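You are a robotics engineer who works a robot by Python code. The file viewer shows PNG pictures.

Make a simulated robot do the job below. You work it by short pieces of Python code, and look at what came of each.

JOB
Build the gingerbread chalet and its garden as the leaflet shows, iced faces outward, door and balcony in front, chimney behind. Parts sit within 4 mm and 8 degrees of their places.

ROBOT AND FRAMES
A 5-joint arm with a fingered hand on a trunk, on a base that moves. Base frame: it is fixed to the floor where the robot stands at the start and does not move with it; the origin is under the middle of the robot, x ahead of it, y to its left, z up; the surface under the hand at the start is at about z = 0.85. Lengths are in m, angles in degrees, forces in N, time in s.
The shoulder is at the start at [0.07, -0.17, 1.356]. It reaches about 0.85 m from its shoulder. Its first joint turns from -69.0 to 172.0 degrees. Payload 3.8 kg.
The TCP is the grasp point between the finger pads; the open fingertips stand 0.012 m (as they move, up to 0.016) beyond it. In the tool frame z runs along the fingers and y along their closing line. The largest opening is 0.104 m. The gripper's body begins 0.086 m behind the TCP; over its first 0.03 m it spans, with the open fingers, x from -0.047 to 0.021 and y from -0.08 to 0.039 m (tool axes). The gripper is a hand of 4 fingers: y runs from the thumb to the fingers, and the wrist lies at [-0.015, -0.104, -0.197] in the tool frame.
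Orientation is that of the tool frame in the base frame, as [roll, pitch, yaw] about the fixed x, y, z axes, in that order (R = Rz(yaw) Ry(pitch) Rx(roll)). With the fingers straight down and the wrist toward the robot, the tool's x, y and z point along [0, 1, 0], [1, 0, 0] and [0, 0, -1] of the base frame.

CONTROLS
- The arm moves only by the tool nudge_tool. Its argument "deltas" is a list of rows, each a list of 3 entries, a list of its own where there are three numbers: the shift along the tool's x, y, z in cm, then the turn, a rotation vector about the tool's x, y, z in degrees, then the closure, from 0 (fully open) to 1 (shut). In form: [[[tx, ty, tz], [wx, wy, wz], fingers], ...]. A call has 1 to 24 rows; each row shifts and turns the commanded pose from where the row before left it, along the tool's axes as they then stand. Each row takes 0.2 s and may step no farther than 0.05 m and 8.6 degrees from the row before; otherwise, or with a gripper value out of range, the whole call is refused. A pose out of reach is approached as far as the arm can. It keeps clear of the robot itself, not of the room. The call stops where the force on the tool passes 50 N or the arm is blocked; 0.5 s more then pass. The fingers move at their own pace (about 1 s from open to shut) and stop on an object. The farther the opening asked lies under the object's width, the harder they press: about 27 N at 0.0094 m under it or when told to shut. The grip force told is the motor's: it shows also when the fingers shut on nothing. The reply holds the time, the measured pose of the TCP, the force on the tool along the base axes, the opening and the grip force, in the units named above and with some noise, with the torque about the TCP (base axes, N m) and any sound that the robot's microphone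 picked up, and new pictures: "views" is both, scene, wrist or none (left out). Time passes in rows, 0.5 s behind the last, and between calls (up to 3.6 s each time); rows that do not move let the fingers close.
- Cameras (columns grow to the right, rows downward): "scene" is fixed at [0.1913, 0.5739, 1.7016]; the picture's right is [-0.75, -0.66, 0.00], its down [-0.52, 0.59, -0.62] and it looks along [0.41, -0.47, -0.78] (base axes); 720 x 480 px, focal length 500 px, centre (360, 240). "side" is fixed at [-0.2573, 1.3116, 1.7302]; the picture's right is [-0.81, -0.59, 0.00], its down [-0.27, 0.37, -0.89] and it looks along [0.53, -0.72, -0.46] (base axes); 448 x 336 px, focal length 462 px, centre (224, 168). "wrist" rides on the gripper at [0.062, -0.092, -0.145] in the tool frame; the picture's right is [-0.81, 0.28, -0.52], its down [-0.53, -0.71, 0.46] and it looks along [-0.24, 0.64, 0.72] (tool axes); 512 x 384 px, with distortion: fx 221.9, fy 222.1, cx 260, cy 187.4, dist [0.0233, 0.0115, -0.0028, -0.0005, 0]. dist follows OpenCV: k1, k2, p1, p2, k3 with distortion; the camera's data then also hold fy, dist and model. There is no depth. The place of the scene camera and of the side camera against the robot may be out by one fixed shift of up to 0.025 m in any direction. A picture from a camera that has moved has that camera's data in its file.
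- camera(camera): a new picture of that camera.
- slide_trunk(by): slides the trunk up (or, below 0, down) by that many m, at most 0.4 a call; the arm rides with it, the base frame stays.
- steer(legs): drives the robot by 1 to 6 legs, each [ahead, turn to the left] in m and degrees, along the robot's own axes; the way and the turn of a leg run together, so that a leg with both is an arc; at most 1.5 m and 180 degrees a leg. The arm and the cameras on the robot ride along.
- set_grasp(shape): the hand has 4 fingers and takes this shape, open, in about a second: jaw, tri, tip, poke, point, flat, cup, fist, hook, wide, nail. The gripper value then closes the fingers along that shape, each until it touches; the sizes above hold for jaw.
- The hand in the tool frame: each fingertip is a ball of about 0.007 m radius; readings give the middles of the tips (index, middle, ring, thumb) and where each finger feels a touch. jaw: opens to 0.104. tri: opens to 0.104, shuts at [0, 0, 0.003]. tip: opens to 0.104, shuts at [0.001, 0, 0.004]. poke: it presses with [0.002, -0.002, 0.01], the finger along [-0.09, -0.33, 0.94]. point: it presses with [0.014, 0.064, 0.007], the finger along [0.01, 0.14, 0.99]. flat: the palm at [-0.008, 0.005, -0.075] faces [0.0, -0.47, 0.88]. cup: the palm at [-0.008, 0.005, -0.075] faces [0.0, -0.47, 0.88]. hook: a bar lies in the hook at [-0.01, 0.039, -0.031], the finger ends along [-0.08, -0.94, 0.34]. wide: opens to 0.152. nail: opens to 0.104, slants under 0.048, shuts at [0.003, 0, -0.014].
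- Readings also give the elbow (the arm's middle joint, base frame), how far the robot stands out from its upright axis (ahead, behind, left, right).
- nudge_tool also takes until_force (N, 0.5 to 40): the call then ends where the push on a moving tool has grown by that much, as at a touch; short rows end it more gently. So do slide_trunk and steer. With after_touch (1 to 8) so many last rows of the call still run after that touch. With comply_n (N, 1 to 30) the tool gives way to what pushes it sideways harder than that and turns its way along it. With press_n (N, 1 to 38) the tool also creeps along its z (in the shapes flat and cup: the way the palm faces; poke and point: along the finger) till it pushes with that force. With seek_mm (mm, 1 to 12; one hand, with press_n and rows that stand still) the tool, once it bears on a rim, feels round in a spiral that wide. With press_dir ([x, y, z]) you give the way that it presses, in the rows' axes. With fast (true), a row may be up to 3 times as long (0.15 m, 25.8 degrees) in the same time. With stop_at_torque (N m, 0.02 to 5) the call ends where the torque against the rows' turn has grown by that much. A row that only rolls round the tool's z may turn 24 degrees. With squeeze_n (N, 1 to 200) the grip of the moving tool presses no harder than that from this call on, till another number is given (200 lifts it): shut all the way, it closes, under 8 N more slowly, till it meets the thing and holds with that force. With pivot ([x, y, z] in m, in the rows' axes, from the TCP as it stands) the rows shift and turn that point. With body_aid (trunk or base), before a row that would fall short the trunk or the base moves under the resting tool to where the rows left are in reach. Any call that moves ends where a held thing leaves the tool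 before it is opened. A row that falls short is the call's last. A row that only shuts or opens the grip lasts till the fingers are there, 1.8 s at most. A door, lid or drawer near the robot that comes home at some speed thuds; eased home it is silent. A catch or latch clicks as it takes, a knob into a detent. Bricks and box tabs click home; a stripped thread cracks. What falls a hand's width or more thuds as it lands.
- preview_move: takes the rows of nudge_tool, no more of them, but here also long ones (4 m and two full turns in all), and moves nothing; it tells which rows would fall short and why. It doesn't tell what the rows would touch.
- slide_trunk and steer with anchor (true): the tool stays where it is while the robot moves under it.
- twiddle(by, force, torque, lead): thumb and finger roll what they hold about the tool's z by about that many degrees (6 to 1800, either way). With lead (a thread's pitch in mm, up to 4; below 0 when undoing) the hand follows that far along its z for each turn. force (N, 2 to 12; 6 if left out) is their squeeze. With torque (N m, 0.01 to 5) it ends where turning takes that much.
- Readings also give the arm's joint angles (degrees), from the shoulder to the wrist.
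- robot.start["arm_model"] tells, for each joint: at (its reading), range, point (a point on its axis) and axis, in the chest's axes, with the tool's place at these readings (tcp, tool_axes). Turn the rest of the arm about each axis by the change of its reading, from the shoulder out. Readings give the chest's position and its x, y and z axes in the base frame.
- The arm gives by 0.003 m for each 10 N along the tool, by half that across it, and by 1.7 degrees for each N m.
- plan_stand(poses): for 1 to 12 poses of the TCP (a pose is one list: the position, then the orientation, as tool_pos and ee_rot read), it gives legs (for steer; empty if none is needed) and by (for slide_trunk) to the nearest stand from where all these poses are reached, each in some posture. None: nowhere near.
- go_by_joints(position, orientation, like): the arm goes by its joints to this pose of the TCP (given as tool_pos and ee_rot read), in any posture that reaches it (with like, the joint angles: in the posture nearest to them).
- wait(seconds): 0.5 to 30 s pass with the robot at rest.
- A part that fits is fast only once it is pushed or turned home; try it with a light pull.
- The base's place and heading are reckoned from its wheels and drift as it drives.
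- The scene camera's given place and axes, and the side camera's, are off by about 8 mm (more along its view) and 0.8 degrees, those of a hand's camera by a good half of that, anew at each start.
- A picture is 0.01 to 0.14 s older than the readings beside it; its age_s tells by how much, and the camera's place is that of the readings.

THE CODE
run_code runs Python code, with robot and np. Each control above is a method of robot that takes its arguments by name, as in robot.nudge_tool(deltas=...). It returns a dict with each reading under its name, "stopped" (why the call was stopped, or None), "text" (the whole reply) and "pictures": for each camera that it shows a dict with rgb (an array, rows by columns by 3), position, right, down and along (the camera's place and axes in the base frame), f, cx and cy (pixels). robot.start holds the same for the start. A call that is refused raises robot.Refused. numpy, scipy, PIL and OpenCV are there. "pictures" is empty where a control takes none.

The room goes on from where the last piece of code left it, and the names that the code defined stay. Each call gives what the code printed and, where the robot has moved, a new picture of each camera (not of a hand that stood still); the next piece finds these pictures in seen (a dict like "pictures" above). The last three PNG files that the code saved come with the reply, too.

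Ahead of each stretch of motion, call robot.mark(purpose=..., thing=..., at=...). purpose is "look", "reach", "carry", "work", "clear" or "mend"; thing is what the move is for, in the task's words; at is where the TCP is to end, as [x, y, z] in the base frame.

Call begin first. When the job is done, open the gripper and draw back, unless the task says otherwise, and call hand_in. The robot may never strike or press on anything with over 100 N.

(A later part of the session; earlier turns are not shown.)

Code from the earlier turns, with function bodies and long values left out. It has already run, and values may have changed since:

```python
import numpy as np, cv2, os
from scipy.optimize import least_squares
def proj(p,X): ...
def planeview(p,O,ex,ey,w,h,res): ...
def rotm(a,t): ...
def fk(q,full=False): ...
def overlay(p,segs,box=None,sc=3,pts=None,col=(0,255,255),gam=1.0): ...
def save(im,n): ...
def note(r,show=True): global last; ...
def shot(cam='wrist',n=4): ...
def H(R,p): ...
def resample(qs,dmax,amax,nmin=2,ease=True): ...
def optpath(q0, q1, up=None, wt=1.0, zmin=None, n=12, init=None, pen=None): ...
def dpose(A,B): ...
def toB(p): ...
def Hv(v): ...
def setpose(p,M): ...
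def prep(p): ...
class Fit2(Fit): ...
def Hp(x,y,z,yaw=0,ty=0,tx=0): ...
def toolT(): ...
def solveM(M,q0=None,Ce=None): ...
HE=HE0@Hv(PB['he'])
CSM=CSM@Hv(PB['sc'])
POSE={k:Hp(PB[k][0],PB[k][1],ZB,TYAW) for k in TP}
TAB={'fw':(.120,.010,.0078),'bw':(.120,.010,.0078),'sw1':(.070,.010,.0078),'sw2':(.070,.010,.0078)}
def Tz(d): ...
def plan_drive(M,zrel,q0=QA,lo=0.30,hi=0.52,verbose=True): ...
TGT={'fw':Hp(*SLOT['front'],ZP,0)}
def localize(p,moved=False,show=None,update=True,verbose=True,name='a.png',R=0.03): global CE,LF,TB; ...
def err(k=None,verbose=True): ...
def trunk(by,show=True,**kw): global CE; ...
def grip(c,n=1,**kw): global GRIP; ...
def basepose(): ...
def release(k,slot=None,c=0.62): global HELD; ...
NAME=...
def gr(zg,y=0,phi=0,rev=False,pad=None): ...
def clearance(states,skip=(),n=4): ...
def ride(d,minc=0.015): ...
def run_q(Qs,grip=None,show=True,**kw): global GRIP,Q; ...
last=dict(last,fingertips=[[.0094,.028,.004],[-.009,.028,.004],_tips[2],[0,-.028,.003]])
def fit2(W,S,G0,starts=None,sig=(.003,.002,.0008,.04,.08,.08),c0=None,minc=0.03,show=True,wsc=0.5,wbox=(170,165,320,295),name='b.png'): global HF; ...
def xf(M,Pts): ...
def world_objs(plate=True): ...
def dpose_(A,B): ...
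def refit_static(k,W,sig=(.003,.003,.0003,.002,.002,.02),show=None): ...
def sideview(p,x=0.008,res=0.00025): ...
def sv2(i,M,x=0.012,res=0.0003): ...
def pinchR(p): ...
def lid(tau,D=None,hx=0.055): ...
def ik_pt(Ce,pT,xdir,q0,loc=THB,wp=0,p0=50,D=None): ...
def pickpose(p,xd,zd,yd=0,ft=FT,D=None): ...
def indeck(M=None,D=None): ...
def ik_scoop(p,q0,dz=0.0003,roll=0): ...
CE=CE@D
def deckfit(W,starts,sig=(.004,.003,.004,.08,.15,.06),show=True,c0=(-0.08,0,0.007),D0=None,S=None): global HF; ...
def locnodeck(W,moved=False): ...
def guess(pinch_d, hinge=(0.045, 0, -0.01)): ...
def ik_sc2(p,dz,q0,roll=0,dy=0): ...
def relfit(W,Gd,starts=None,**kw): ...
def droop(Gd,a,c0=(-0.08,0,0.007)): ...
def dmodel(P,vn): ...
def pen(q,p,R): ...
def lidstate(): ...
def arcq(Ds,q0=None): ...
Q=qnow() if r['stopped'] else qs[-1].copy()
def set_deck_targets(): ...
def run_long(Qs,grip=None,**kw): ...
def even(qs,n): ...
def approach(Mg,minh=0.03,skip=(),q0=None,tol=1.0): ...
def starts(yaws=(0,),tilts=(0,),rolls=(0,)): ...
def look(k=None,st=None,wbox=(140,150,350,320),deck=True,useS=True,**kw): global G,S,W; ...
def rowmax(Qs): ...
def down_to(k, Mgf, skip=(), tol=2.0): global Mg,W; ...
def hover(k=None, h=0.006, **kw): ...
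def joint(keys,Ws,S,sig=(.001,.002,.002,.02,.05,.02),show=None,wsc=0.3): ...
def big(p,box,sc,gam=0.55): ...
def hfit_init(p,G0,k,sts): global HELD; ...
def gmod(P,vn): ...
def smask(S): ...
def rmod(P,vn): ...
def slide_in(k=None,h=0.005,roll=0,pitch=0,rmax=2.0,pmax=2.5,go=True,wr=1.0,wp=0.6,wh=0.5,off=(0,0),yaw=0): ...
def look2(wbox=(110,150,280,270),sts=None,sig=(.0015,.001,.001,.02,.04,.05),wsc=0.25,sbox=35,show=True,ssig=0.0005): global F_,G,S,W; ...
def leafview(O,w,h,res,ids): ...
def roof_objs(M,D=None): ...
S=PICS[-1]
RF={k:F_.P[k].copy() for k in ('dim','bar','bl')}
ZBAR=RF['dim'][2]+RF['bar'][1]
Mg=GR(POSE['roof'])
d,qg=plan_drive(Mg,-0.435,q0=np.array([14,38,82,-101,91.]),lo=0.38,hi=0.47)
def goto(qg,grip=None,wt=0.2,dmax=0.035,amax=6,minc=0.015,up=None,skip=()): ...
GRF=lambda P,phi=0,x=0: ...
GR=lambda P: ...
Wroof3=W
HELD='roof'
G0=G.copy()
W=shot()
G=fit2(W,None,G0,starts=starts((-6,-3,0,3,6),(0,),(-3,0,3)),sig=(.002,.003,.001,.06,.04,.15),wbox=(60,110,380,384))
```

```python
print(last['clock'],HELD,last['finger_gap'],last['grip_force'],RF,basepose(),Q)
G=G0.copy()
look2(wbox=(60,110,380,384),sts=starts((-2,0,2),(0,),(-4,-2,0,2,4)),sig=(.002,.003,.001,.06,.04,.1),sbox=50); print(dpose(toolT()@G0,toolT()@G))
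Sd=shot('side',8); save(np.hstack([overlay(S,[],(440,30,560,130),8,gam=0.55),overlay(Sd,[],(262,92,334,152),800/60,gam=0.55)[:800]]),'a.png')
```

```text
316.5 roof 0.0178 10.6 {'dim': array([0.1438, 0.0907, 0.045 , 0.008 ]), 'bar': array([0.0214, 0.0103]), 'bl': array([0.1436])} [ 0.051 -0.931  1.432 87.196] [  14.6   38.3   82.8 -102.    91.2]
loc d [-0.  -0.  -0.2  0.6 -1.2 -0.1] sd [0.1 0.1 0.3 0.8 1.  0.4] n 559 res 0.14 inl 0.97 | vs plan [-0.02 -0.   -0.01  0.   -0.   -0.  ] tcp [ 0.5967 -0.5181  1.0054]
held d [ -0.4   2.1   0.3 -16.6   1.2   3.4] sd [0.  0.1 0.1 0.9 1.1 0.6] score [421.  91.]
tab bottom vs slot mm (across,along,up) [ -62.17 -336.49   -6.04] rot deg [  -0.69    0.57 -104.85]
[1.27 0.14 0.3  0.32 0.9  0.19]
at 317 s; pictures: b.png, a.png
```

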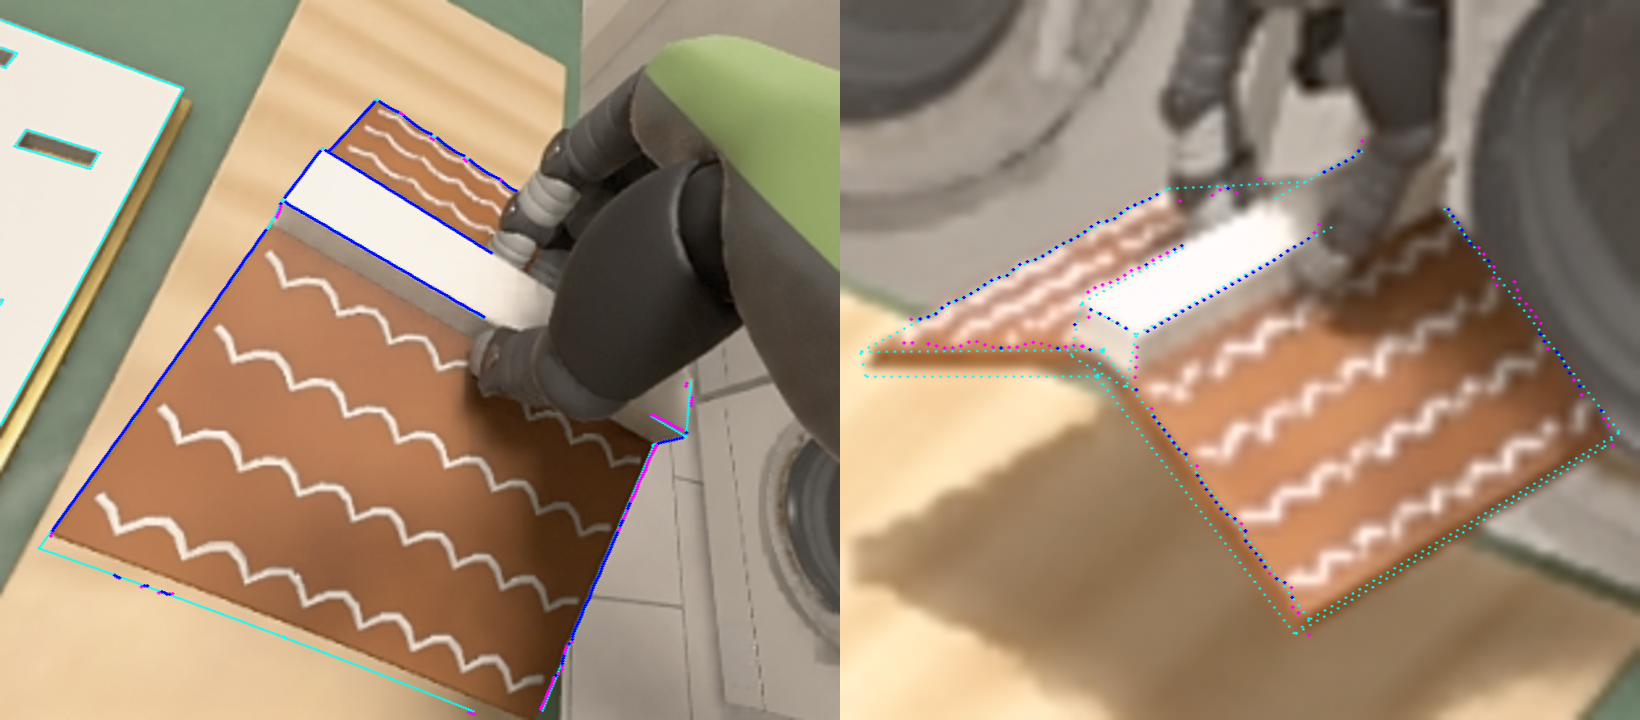

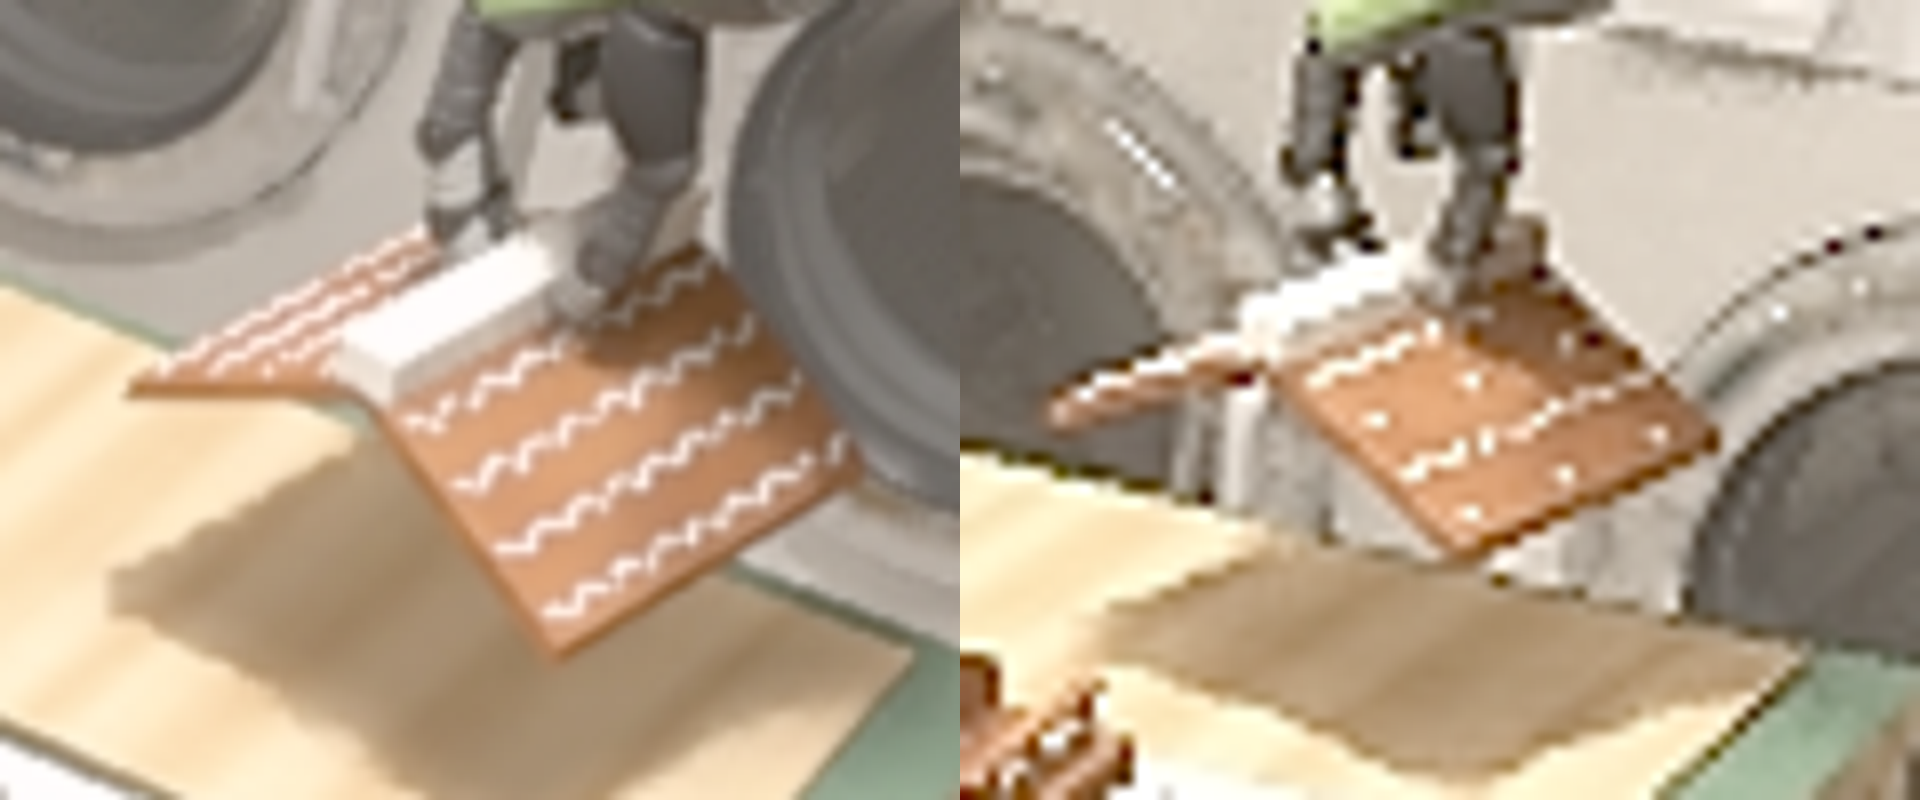

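```python
cs=smask(S); cw=setpose(W,W['MT']@HE); MT=W['MT']; Cc=H(np.eye(3),np.linalg.inv(G0)[:3,3]); Ci=np.linalg.inv(Cc); res=[]
for ro in (-6,-3,0,3,6):
    F=Fit2({'g':(np.zeros(6),(.002,.003,.002,.15,.04,.1)),'hw':(np.array([0.0907]),[0.003])},lambda P,vn:roof_objs(MT@G0@Cc@Hv(P['g'])@Ci,dict(RF,dim=np.array([0.1438,P['hw'][0],0.045,0.008]))),{'W':(W,lambda P:cw,0.2),'S':(S,lambda P:cs,0.4)}); F.P['g']=np.array([0,0.001,0,np.radians(ro),0,0])
    for g in (7,4,2): F.run((g,),step=2,minc=0.1,crease=False,sep=0)
    F.run((1.0,1.0),step=1.5,minc=0.05); sc=[np.sum(np.exp(-(F.vres(F.P,v)/.35)**2)) for v in 'WS']; res.append((sc[0]+sc[1],F)); print(ro,np.round(sc),(F.P['g']*1000).round(1),F.P['hw'])
F_=max(res,key=lambda a:a[0])[1]; save(F_.show('W',(60,110,380,384),3.3,gam=0.8),'a.png')
c3=setpose(Wroof3,toolT()@Tz(0)@HE); 
a=overlay(setpose(Wroof3,np.linalg.inv(G0)@HE),[s_ for o in roof_objs(np.eye(4)) for s_ in o.V[o.Ed]],(60,110,380,384),3.3); save(a,'b.png')
```

```text
-6 [293.  42.] [ -0.1   0.4   2.4 -47.7  15.8  10.2] [0.0784]
-3 [331.  58.] [ -0.4   1.9   0.4 -32.2   5.3   5.5] [0.0872]
0 [378.  41.] [ -0.2   1.    1.6 -14.8   5.7   2.8] [0.0871]
3 [379.  41.] [ -0.2   1.    1.6 -14.8   5.7   2.8] [0.0872]
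6 [394.  70.] [-0.3  1.1  1.7 -0.6  1.9  1.2] [0.088]
at 317 s; pictures: a.png, b.png
```

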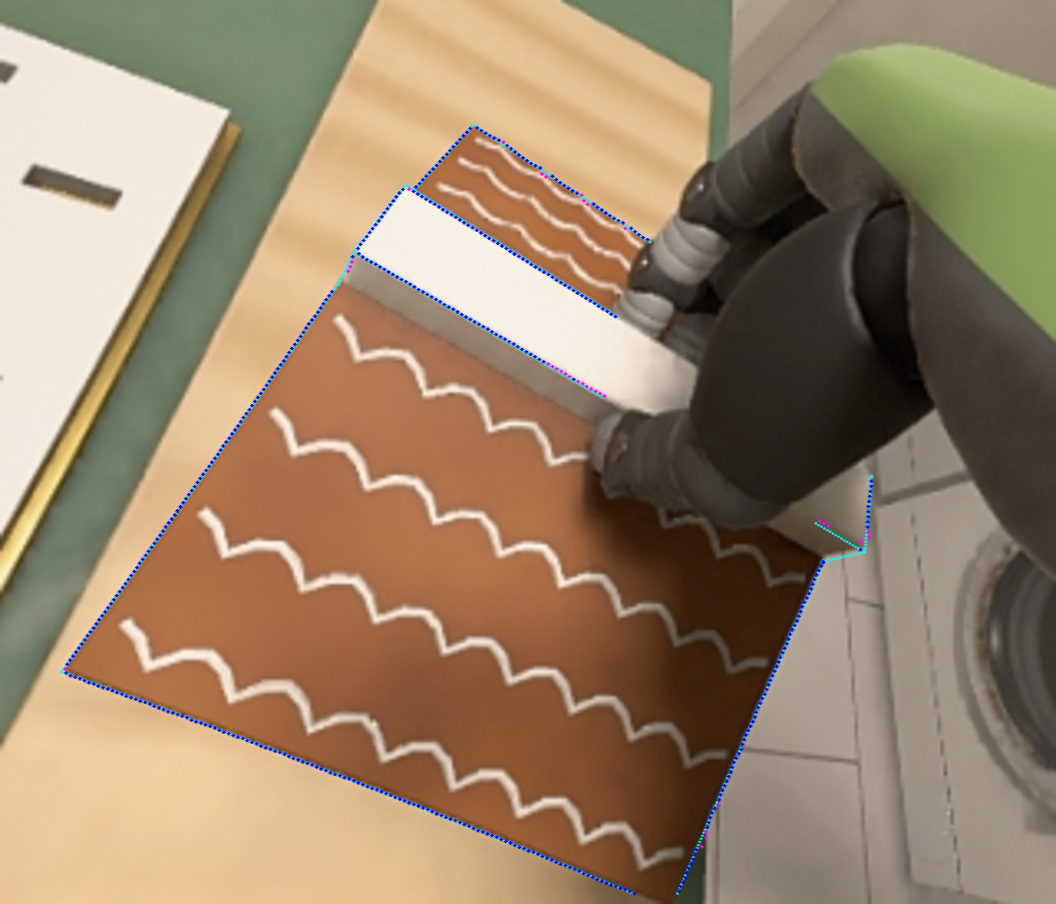

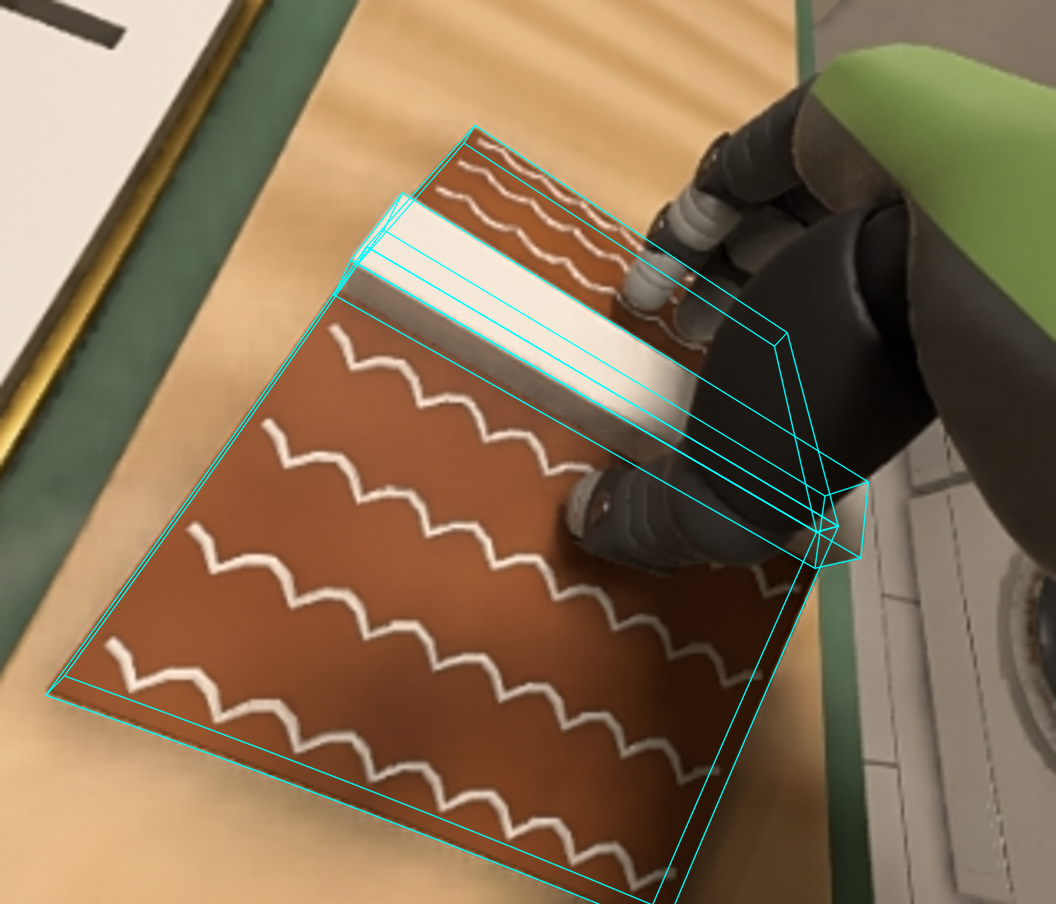

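```python
res=[]
for ro in (1.5,3,4.5,6):
  for dy in (0.001,0.0025):
    F=Fit2({'g':(np.zeros(6),(.002,.003,.002,.15,.04,.1))},lambda P,vn:roof_objs(MT@G0@Cc@Hv(P['g'])@Ci),{'W':(W,lambda P:cw,0.2),'S':(S,lambda P:cs,0.4)}); F.P['g']=np.array([0,dy,0,np.radians(ro),0,0])
    for g in (3,2): F.run((g,),step=2,minc=0.1,crease=False,sep=0)
    F.run((1.0,1.0),step=1.5,minc=0.05); sc=[np.sum(np.exp(-(F.vres(F.P,v)/.35)**2)) for v in 'WS']; res.append((sc[0]+sc[1],F)); print(ro,np.round(sc),(F.P['g']*1000).round(1))
F_=max(res,key=lambda a:a[0])[1]; G=G0@Cc@Hv(F_.P['g'])@Ci
save(np.hstack([F_.show('W',(60,110,380,384),2.9,gam=0.8)[:790],F_.show('S',(445,35,560,125),8.8,gam=0.8)[:790]]),'a.png')
Mp=TGT['roof']@np.linalg.inv(G); d,qp=plan_drive(Mp,-0.29,q0=np.array([-52,117,67,25,115.]),lo=0.44,hi=0.58)
```

```text
1.5 [277.  59.] [ -0.4   2.1   0.3 -16.7   0.7   3.2]
1.5 [259.  42.] [ -0.3   2.1   1.5  33.1 -14.3   2.4]
3 [260.  43.] [ -0.3   2.1   1.5  33.  -14.3   2.4]
3 [261.  43.] [ -0.3   2.1   1.5  33.3 -14.3   2.4]
4.5 [258.  42.] [ -0.3   2.1   1.5  32.9 -14.1   2.3]
4.5 [208.  39.] [-0.4  0.7  1.5 62.  -5.5 -8.3]
6 [216.  37.] [-0.4  1.   1.1 61.  -4.2 -8.1]
6 [108.  24.] [ -0.5   1.7   0.5 138.4 -23.8  -8.9]
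drive 0.267 q [-52. 116.  68.  24. 114.] zrel -0.288 xrel 0.512 yrel -0.576
at 317 s; pictures: a.png
```

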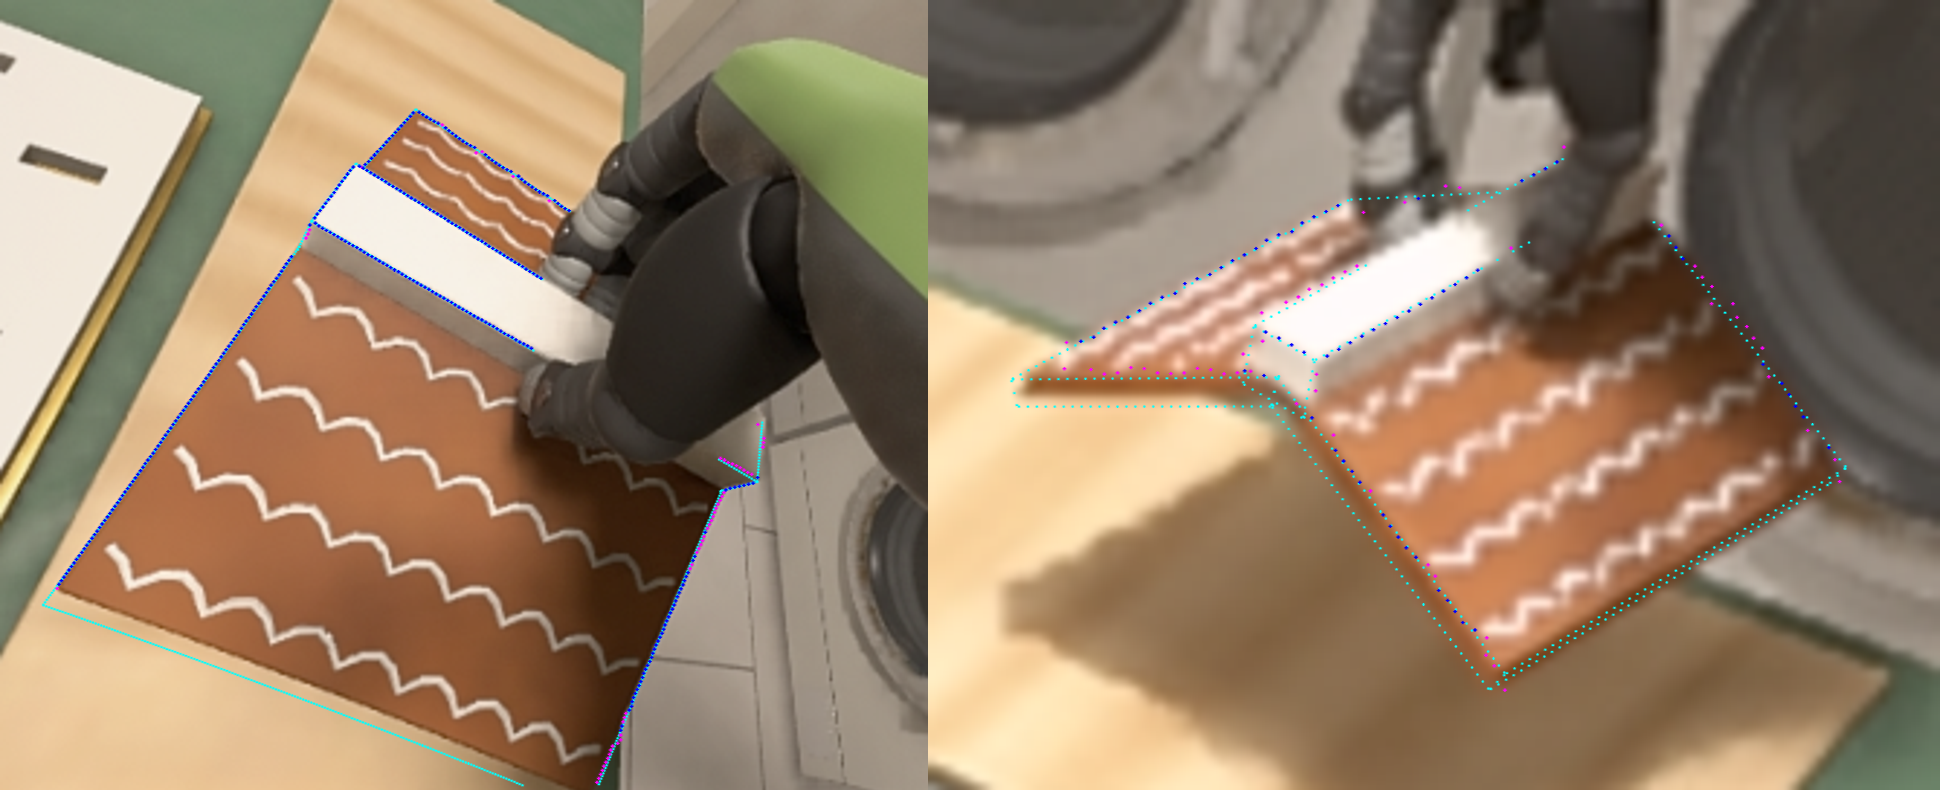

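```python
def track_roof(Wa,Ga,Wb,Gb0):
    ca=setpose(Wa,np.linalg.inv(Ga)@HE); L,hw,hz,t=RF['dim']; al=np.arctan2(hz,hw); Xs=[];UV=[]
    prep(Wa); prep(Wb); Gb=Gb0.copy()
    for it in range(3):
        cb=setpose(Wb,np.linalg.inv(Gb)@HE); Xs=[];UV=[]
        for s_ in(-1,1):
            O=np.array([-0.08,0,hz]); e1=np.array([1.,0,0]); e2=np.array([0,s_*np.cos(al),-np.sin(al)]); res=0.0005
            A=planeview(ca,O,e1,e2,0.16,0.11,res); B=planeview(cb,O,e1,e2,0.16,0.11,res)
            nrm=lambda im:(lambda g:np.clip(128+300*(np.log(g+8)-np.log(cv2.GaussianBlur(g,(0,0),10)+8)),0,255).astype(np.uint8))(im[...,2].astype(np.float32))
            a_,b_=nrm(A),nrm(B); m=np.zeros_like(a_); m[40:190,26:294]=1
            pts=cv2.goodFeaturesToTrack(a_,150,0.08,9,mask=m,blockSize=7)
            if pts is None: continue
            p2,st,er=cv2.calcOpticalFlowPyrLK(a_,b_,pts,None,winSize=(21,21),maxLevel=1)
            X=O+((pts[:,0,:1]+.5)*e1+(pts[:,0,1:]+.5)*e2)*res; X2=O+((p2[:,0,:1]+.5)*e1+(p2[:,0,1:]+.5)*e2)*res
            ua,ub=proj(ca,X),proj(cb,X2); ins=lambda u,p:(u[:,0]>4)&(u[:,0]<507)&(u[:,1]>4)&(u[:,1]<379)&~cv2.dilate(p['_mask'].astype(np.uint8),np.ones((13,13),np.uint8)).astype(bool)[np.clip(u[:,1].astype(int),0,383),np.clip(u[:,0].astype(int),0,511)]
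            ok=(st[:,0]==1)&ins(ua,Wa)&ins(ub,Wb); Xs.append(X[ok]); UV.append(ub[ok])
        ns=[len(x) for x in Xs]; Xs=np.vstack(Xs); UV=np.vstack(UV); c0=np.linalg.inv(Gb)[:3,3]; Cc=H(np.eye(3),c0); Ci=np.linalg.inv(Cc); ch=setpose(Wb,HE)
        r=least_squares(lambda v:(proj(ch,xf(Gb@Cc@Hv(v)@Ci,Xs))-UV).ravel(),np.zeros(6),loss='cauchy',f_scale=0.25); Gb=Gb@Cc@Hv(r.x)@Ci
    print('tracked',ns,'res %.2f'%(np.median(np.abs(r.fun))*1.48)); return Gb
G=track_roof(Wroof3,G0,W,G0@Cc@Hv([-0.0003,0.002,0.001,0.01,0,0])@Ci); print((np.linalg.inv(G0)@G).round(4), dpose(Ci@np.eye(4)@Cc,Ci@np.linalg.inv(G0)@G@Cc))
save(overlay(setpose(W,np.linalg.inv(G)@HE),[s_ for o in roof_objs(np.eye(4)) for s_ in o.V[o.Ed]],(60,110,380,384),3.3),'b.png')
```

```text
tracked [68, 41] res 0.25
[[ 0.9998 -0.0047 -0.0175  0.0004]
 [ 0.0049  0.9999  0.0113  0.0032]
 [ 0.0174 -0.0114  0.9998 -0.0009]
 [ 0.      0.      0.      1.    ]] [-0.56  3.85 -0.93 -0.65 -1.    0.28]
at 317 s; pictures: b.png
```

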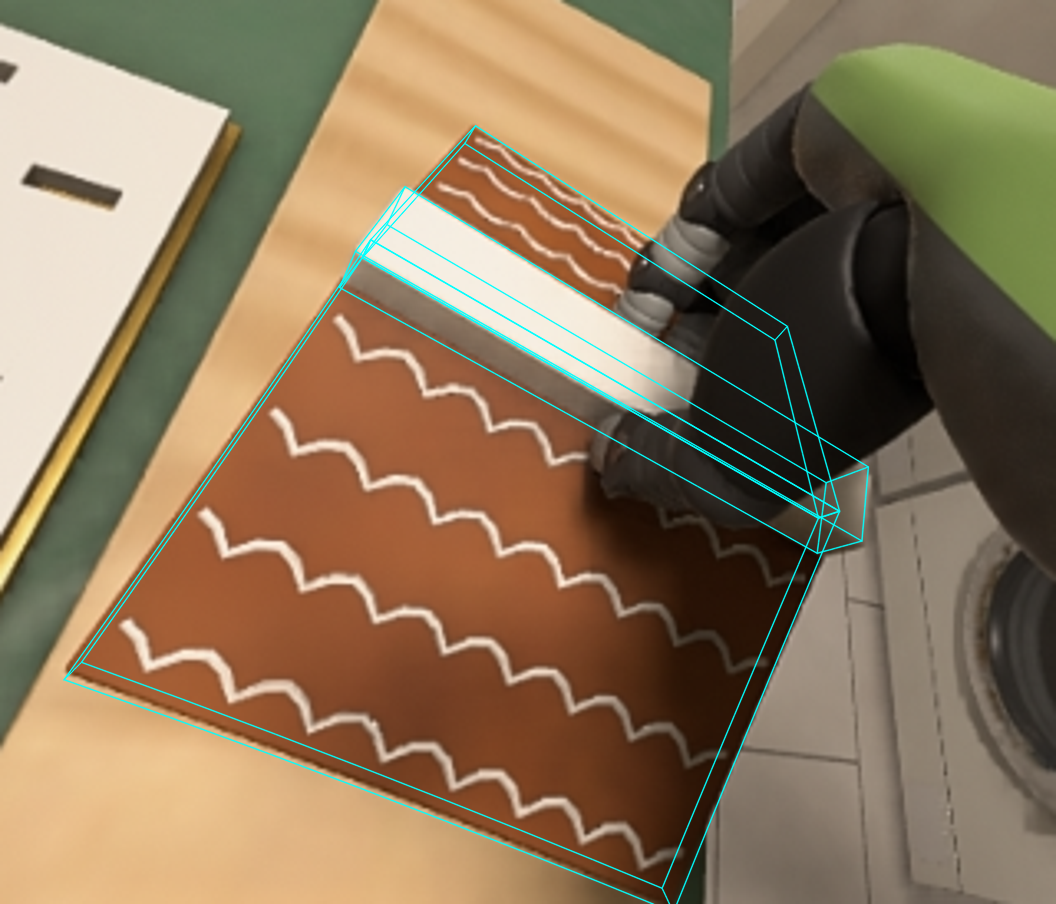

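```python
G=G0@Cc@Hv([-0.0003,0.002,0.0008,0.006,-0.003,0.002])@Ci
Mp=TGT['roof']@np.linalg.inv(G); d,qp=plan_drive(Mp,-0.32,q0=np.array([-52,112,70,21,110.]),lo=0.44,hi=0.58)
goto(qp,wt=0.5,dmax=0.03,amax=5.5,up=G[:3,2],minc=0.03); print(toolT()[:3,3],last['grip_force'],last.get('touch'))
W=ride(d,0.02); save(LF.show('W',None,2.2),'a.png'); err(); print(solveM(Mp))
```

```text
drive 0.295 q [-53. 112.  71.  21. 111.] zrel -0.322 xrel 0.484 yrel -0.576
clear: [('table', 0.055, 9), ('g2', 0.149, 24), ('g1', 0.153, 24), ('deck', 0.167, 22)]
arm 24 rows; joints-cmd [ 0.   0.1  0.1 -0.3 -0.1] F [-0.4, 0.1, -3.1] gap 0.017 
[ 0.6499 -0.4756  1.1105] 11.5 [[0.0083, 0.0096, 0.0044], [-0.0094, 0.0098, 0.0039], None, [0.0, -0.0109, 0.003]]
clear: [('g2', 0.059, 6), ('g1', 0.061, 12), ('rail', 0.087, 11), ('deck', 0.107, 12)]
drove [ 0.297 -0.001] -0.2  
coarse [167.1332  -0.0015  -0.0015   0.    ] of 646
loc d [-1.9 -0.6 -0.1 -1.   3.5  5.5] sd [0.2 0.2 0.1 0.6 0.8 0.2] n 398 res 0.26 inl 0.77 | vs plan [-1.52 -0.01  1.79  0.08  0.1   0.18] tcp [ 0.6653 -0.181   1.1116]
base [ 0.068 -0.637  1.437 87.272]
tab bottom vs slot mm (across,along,up) [  0.67  -0.34 100.64] rot deg [ 0.08  0.1  -0.03]
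(array([-53.0001, 112.3492,  70.953 ,  20.5765, 110.7571]), np.float64(-0.10017539050962182))
at 324 s; pictures: scene, wrist, side, a.png
```

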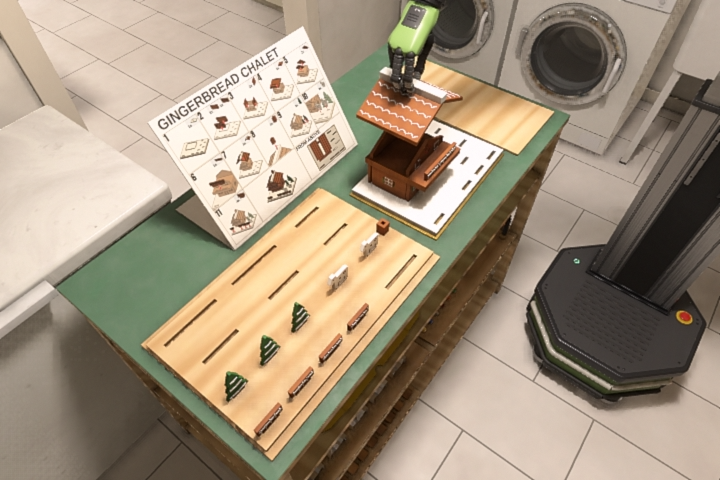

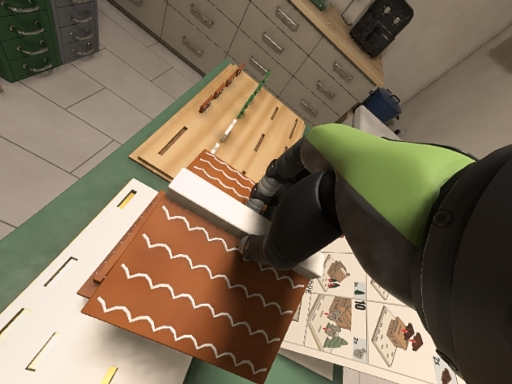

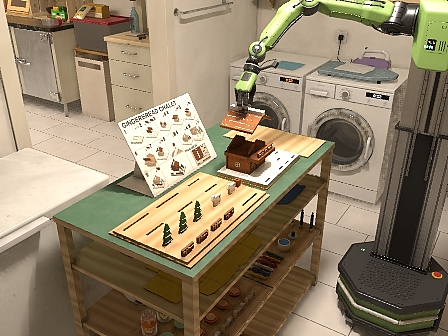

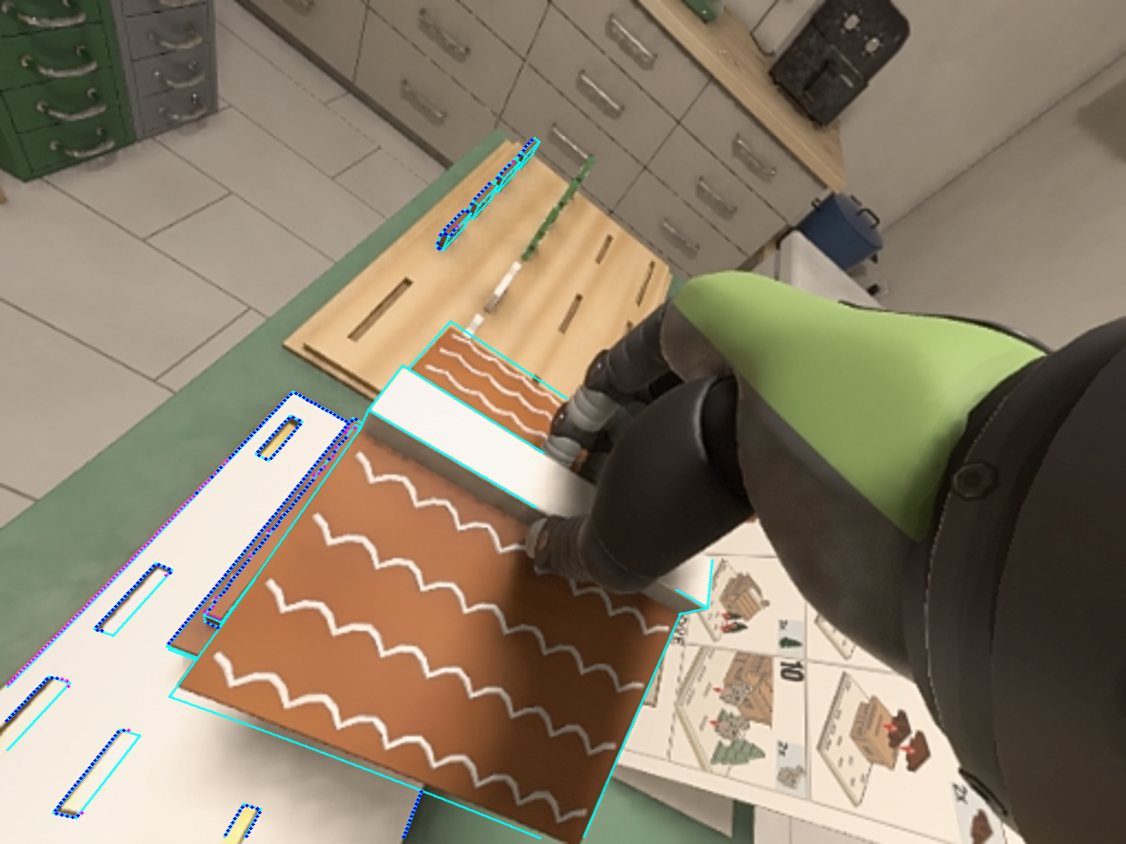

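```python
trunk(-0.08); look2(wbox=(60,110,380,384),sts=starts((0,),(0,),(-1,0,1)),sig=(.001,.001,.001,.02,.01,.02),sbox=55,wsc=0.4)
```

```text
trunk -0.0800 F [0.2, 0.3, -2.6] M [0.01, -0.03, -0.01] gap 0.017 up left 0.131  
loc d [-0.5 -0.9 -0.9 -2.4  3.9 -0.9] sd [0.1 0.1 0.1 0.4 0.5 0.2] n 477 res 0.14 inl 0.79 | vs plan [-0.78 -0.61  1.45  0.02  0.    0.02] tcp [ 0.6645 -0.1816  1.033 ]
held d [  0.5  -0.5   0.1 -20.7  -3.2  -4.7] sd [0.1 0.1 0.1 1.  1.7 0.8] score [329.  90.]
tab bottom vs slot mm (across,along,up) [ 0.59 -2.52 22.14] rot deg [-1.08 -0.08 -0.28]
at 326 s; pictures: scene, wrist, side, b.png
```

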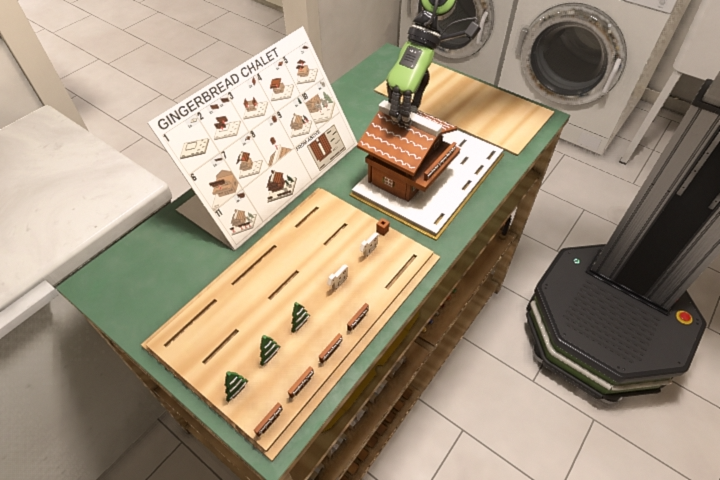

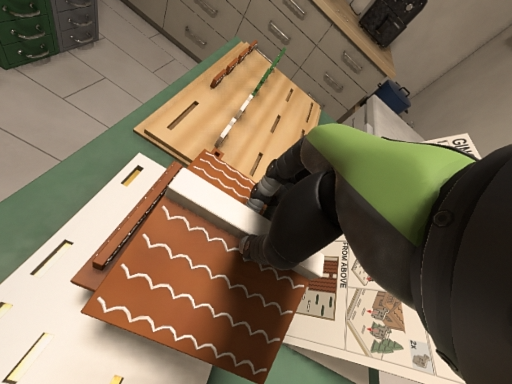

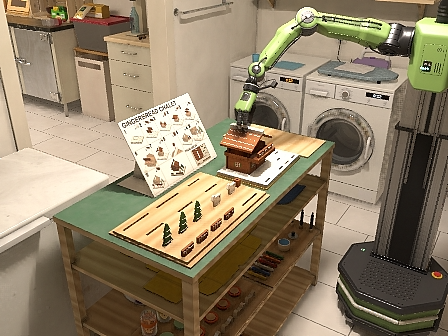

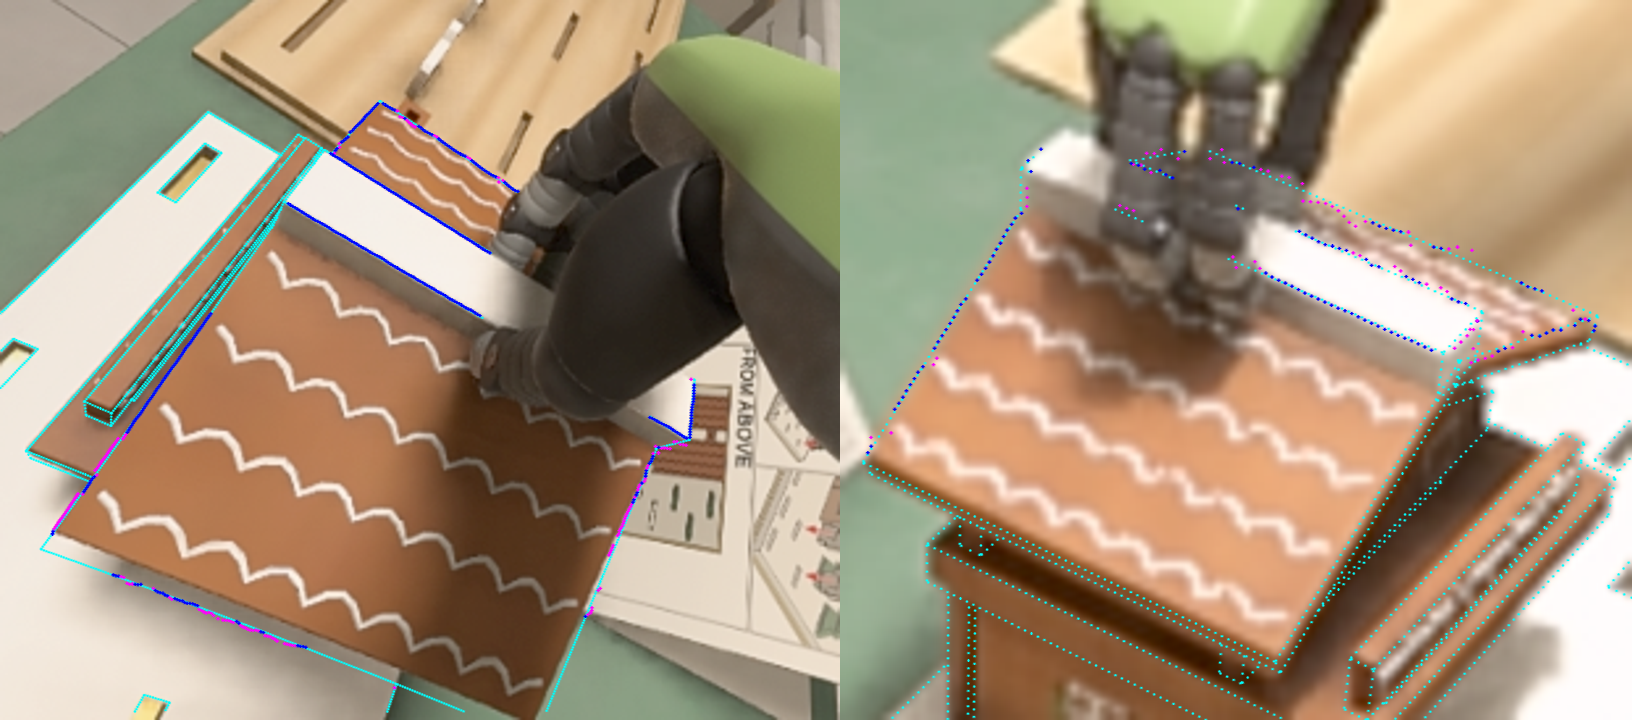

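```python
Cb=Tz(ZBAR); G=G@Cb@H(rotm([1,0,0],np.radians(1.3)),[0,0,0])@np.linalg.inv(Cb); err()
slide_in(h=0.016,wh=0.2); tb,_=err(); trunk(-tb[2]-0.004,until_force=3.5); print(last.get('touch'))
W=shot(); localize(W); err(); print(note(robot.wait(seconds=0.5),False)['mean force'],last['moment'])
S=shot('scene',6); save(overlay(setpose(S,CSM),[s_ for o in roof_objs(TGT['roof']) for s_ in o.V[o.Ed]],(340,80,480,200),7,gam=0.7),'a.png')
```

```text
tab bottom vs slot mm (across,along,up) [ 0.59 -1.26 22.13] rot deg [ 0.22 -0.08 -0.28]
slide_in -> [-0.  -0.  18.8] [-0.05 -1.24 -0.  ] [-53.4 112.9  71.6  19.1 110.4]
arm 3 rows; joints-cmd [ 0.1 -0.3 -0.   0.1  0. ] F [0.6, 0.0, -1.9] gap 0.017 
tab bottom vs slot mm (across,along,up) [-0.   -0.   18.82] rot deg [-0.05 -1.24 -0.  ]
trunk -0.0228 F [-0.3, -0.2, -1.2] M [0.0, 0.05, 0.0] gap 0.0177 up left 0.149 STOP after -0.0163: the force on the tool changed by as much as was asked; the c 
[[0.0088, 0.0105, 0.0034], [-0.0087, 0.0103, 0.0034], None, [0.0001, -0.0114, 0.0029]]
loc d [-0.8  0.7 -0.3 -0.7  4.3 -0.7] sd [0.1 0.1 0.1 0.4 0.5 0.2] n 535 res 0.19 inl 0.75 | vs plan [ 0.05 -1.03 -1.61  0.13  0.19 -0.31] tcp [ 0.6629 -0.1811  1.0118]
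tab bottom vs slot mm (across,along,up) [-0.12 -0.91  0.92] rot deg [ 0.07 -1.05 -0.32]
[0.16, 0.09, -1.86] [0.01, 0.0, 0.02]
at 329 s; pictures: scene, wrist, side, a.png
```

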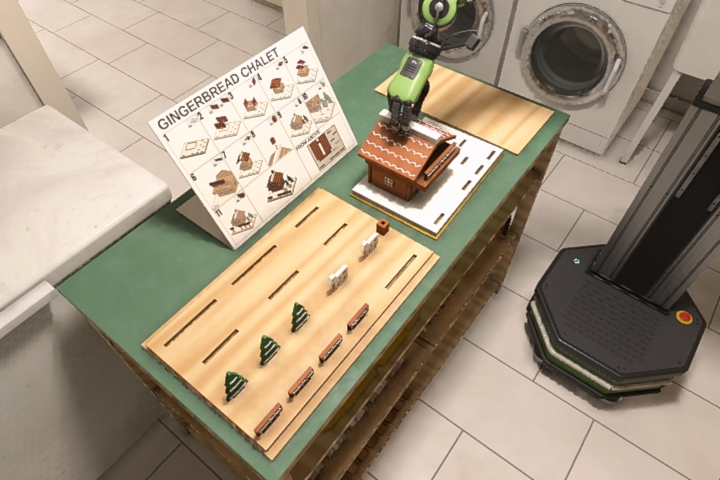

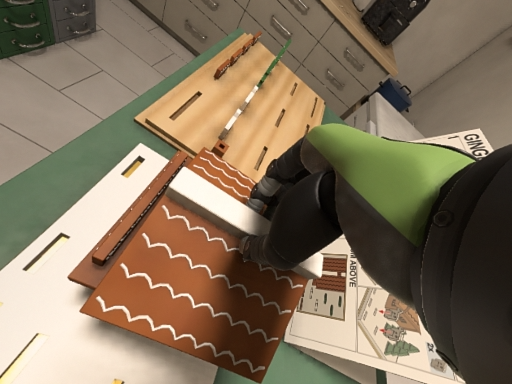

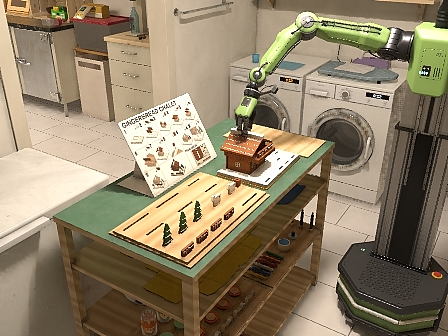

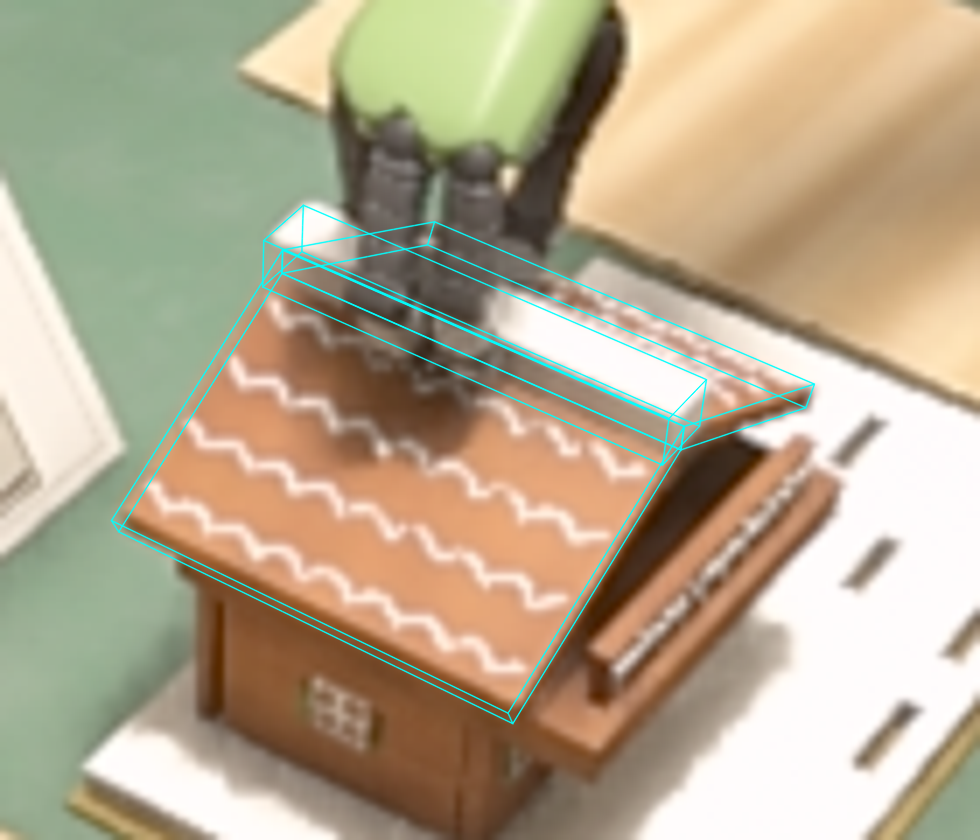

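```python
trunk(-0.002); release('roof',c=0.58); trunk(0.075)
W=shot(); localize(W); S=shot('scene',6); o=joint(['roof','deck','rail'],[W],S,sig=(.002,.002,.002,.02,.02,.02),show=((340,80,480,200),7))
save(overlay(setpose(W,W['MT']@HE),[s_ for o_ in roof_objs(o['roof']) for s_ in o_.V[o_.Ed]],None,2.2),'b.png')
```

```text
trunk -0.0020 F [0.3, -0.1, -0.3] M [0.03, -0.02, -0.04] gap 0.0177 up left 0.151  
grip 0.58 gap 0.0425 Fg 0.0 F [0.13, 0.01, 0.77] M [-0.04, 0.02, 0.0] touch None  
trunk 0.0750 F [-0.5, 0.1, 0.4] M [0.01, 0.0, 0.0] gap 0.0427 up left 0.076  
loc d [ 2.7 -0.6 -0.3 -1.5 11.2  1. ] sd [0.1 0.1 0.1 0.4 0.4 0.2] n 717 res 0.42 inl 0.64 | vs plan [ 1.16 -0.3  -0.35 -0.01  0.32  0.02] tcp [ 0.6641 -0.1814  1.0845]
roof vs target [-0.84 -0.11 -0.36 -0.14  0.21 -0.19] sd [0.1 0.1 0.2 1.4 1.8 1. ]
deck vs target [-0.72  1.05  0.39  0.1  -0.18 -0.82] sd [0.2 0.2 0.7 3.5 8.4 1.8]
rail vs target [-0.41 -0.37  2.35 -1.54 -0.32  0.66] sd [ 0.3  0.2  0.4  5.3 13.6  2.4]
at 332 s; pictures: scene, wrist, side, a.png, b.png
```

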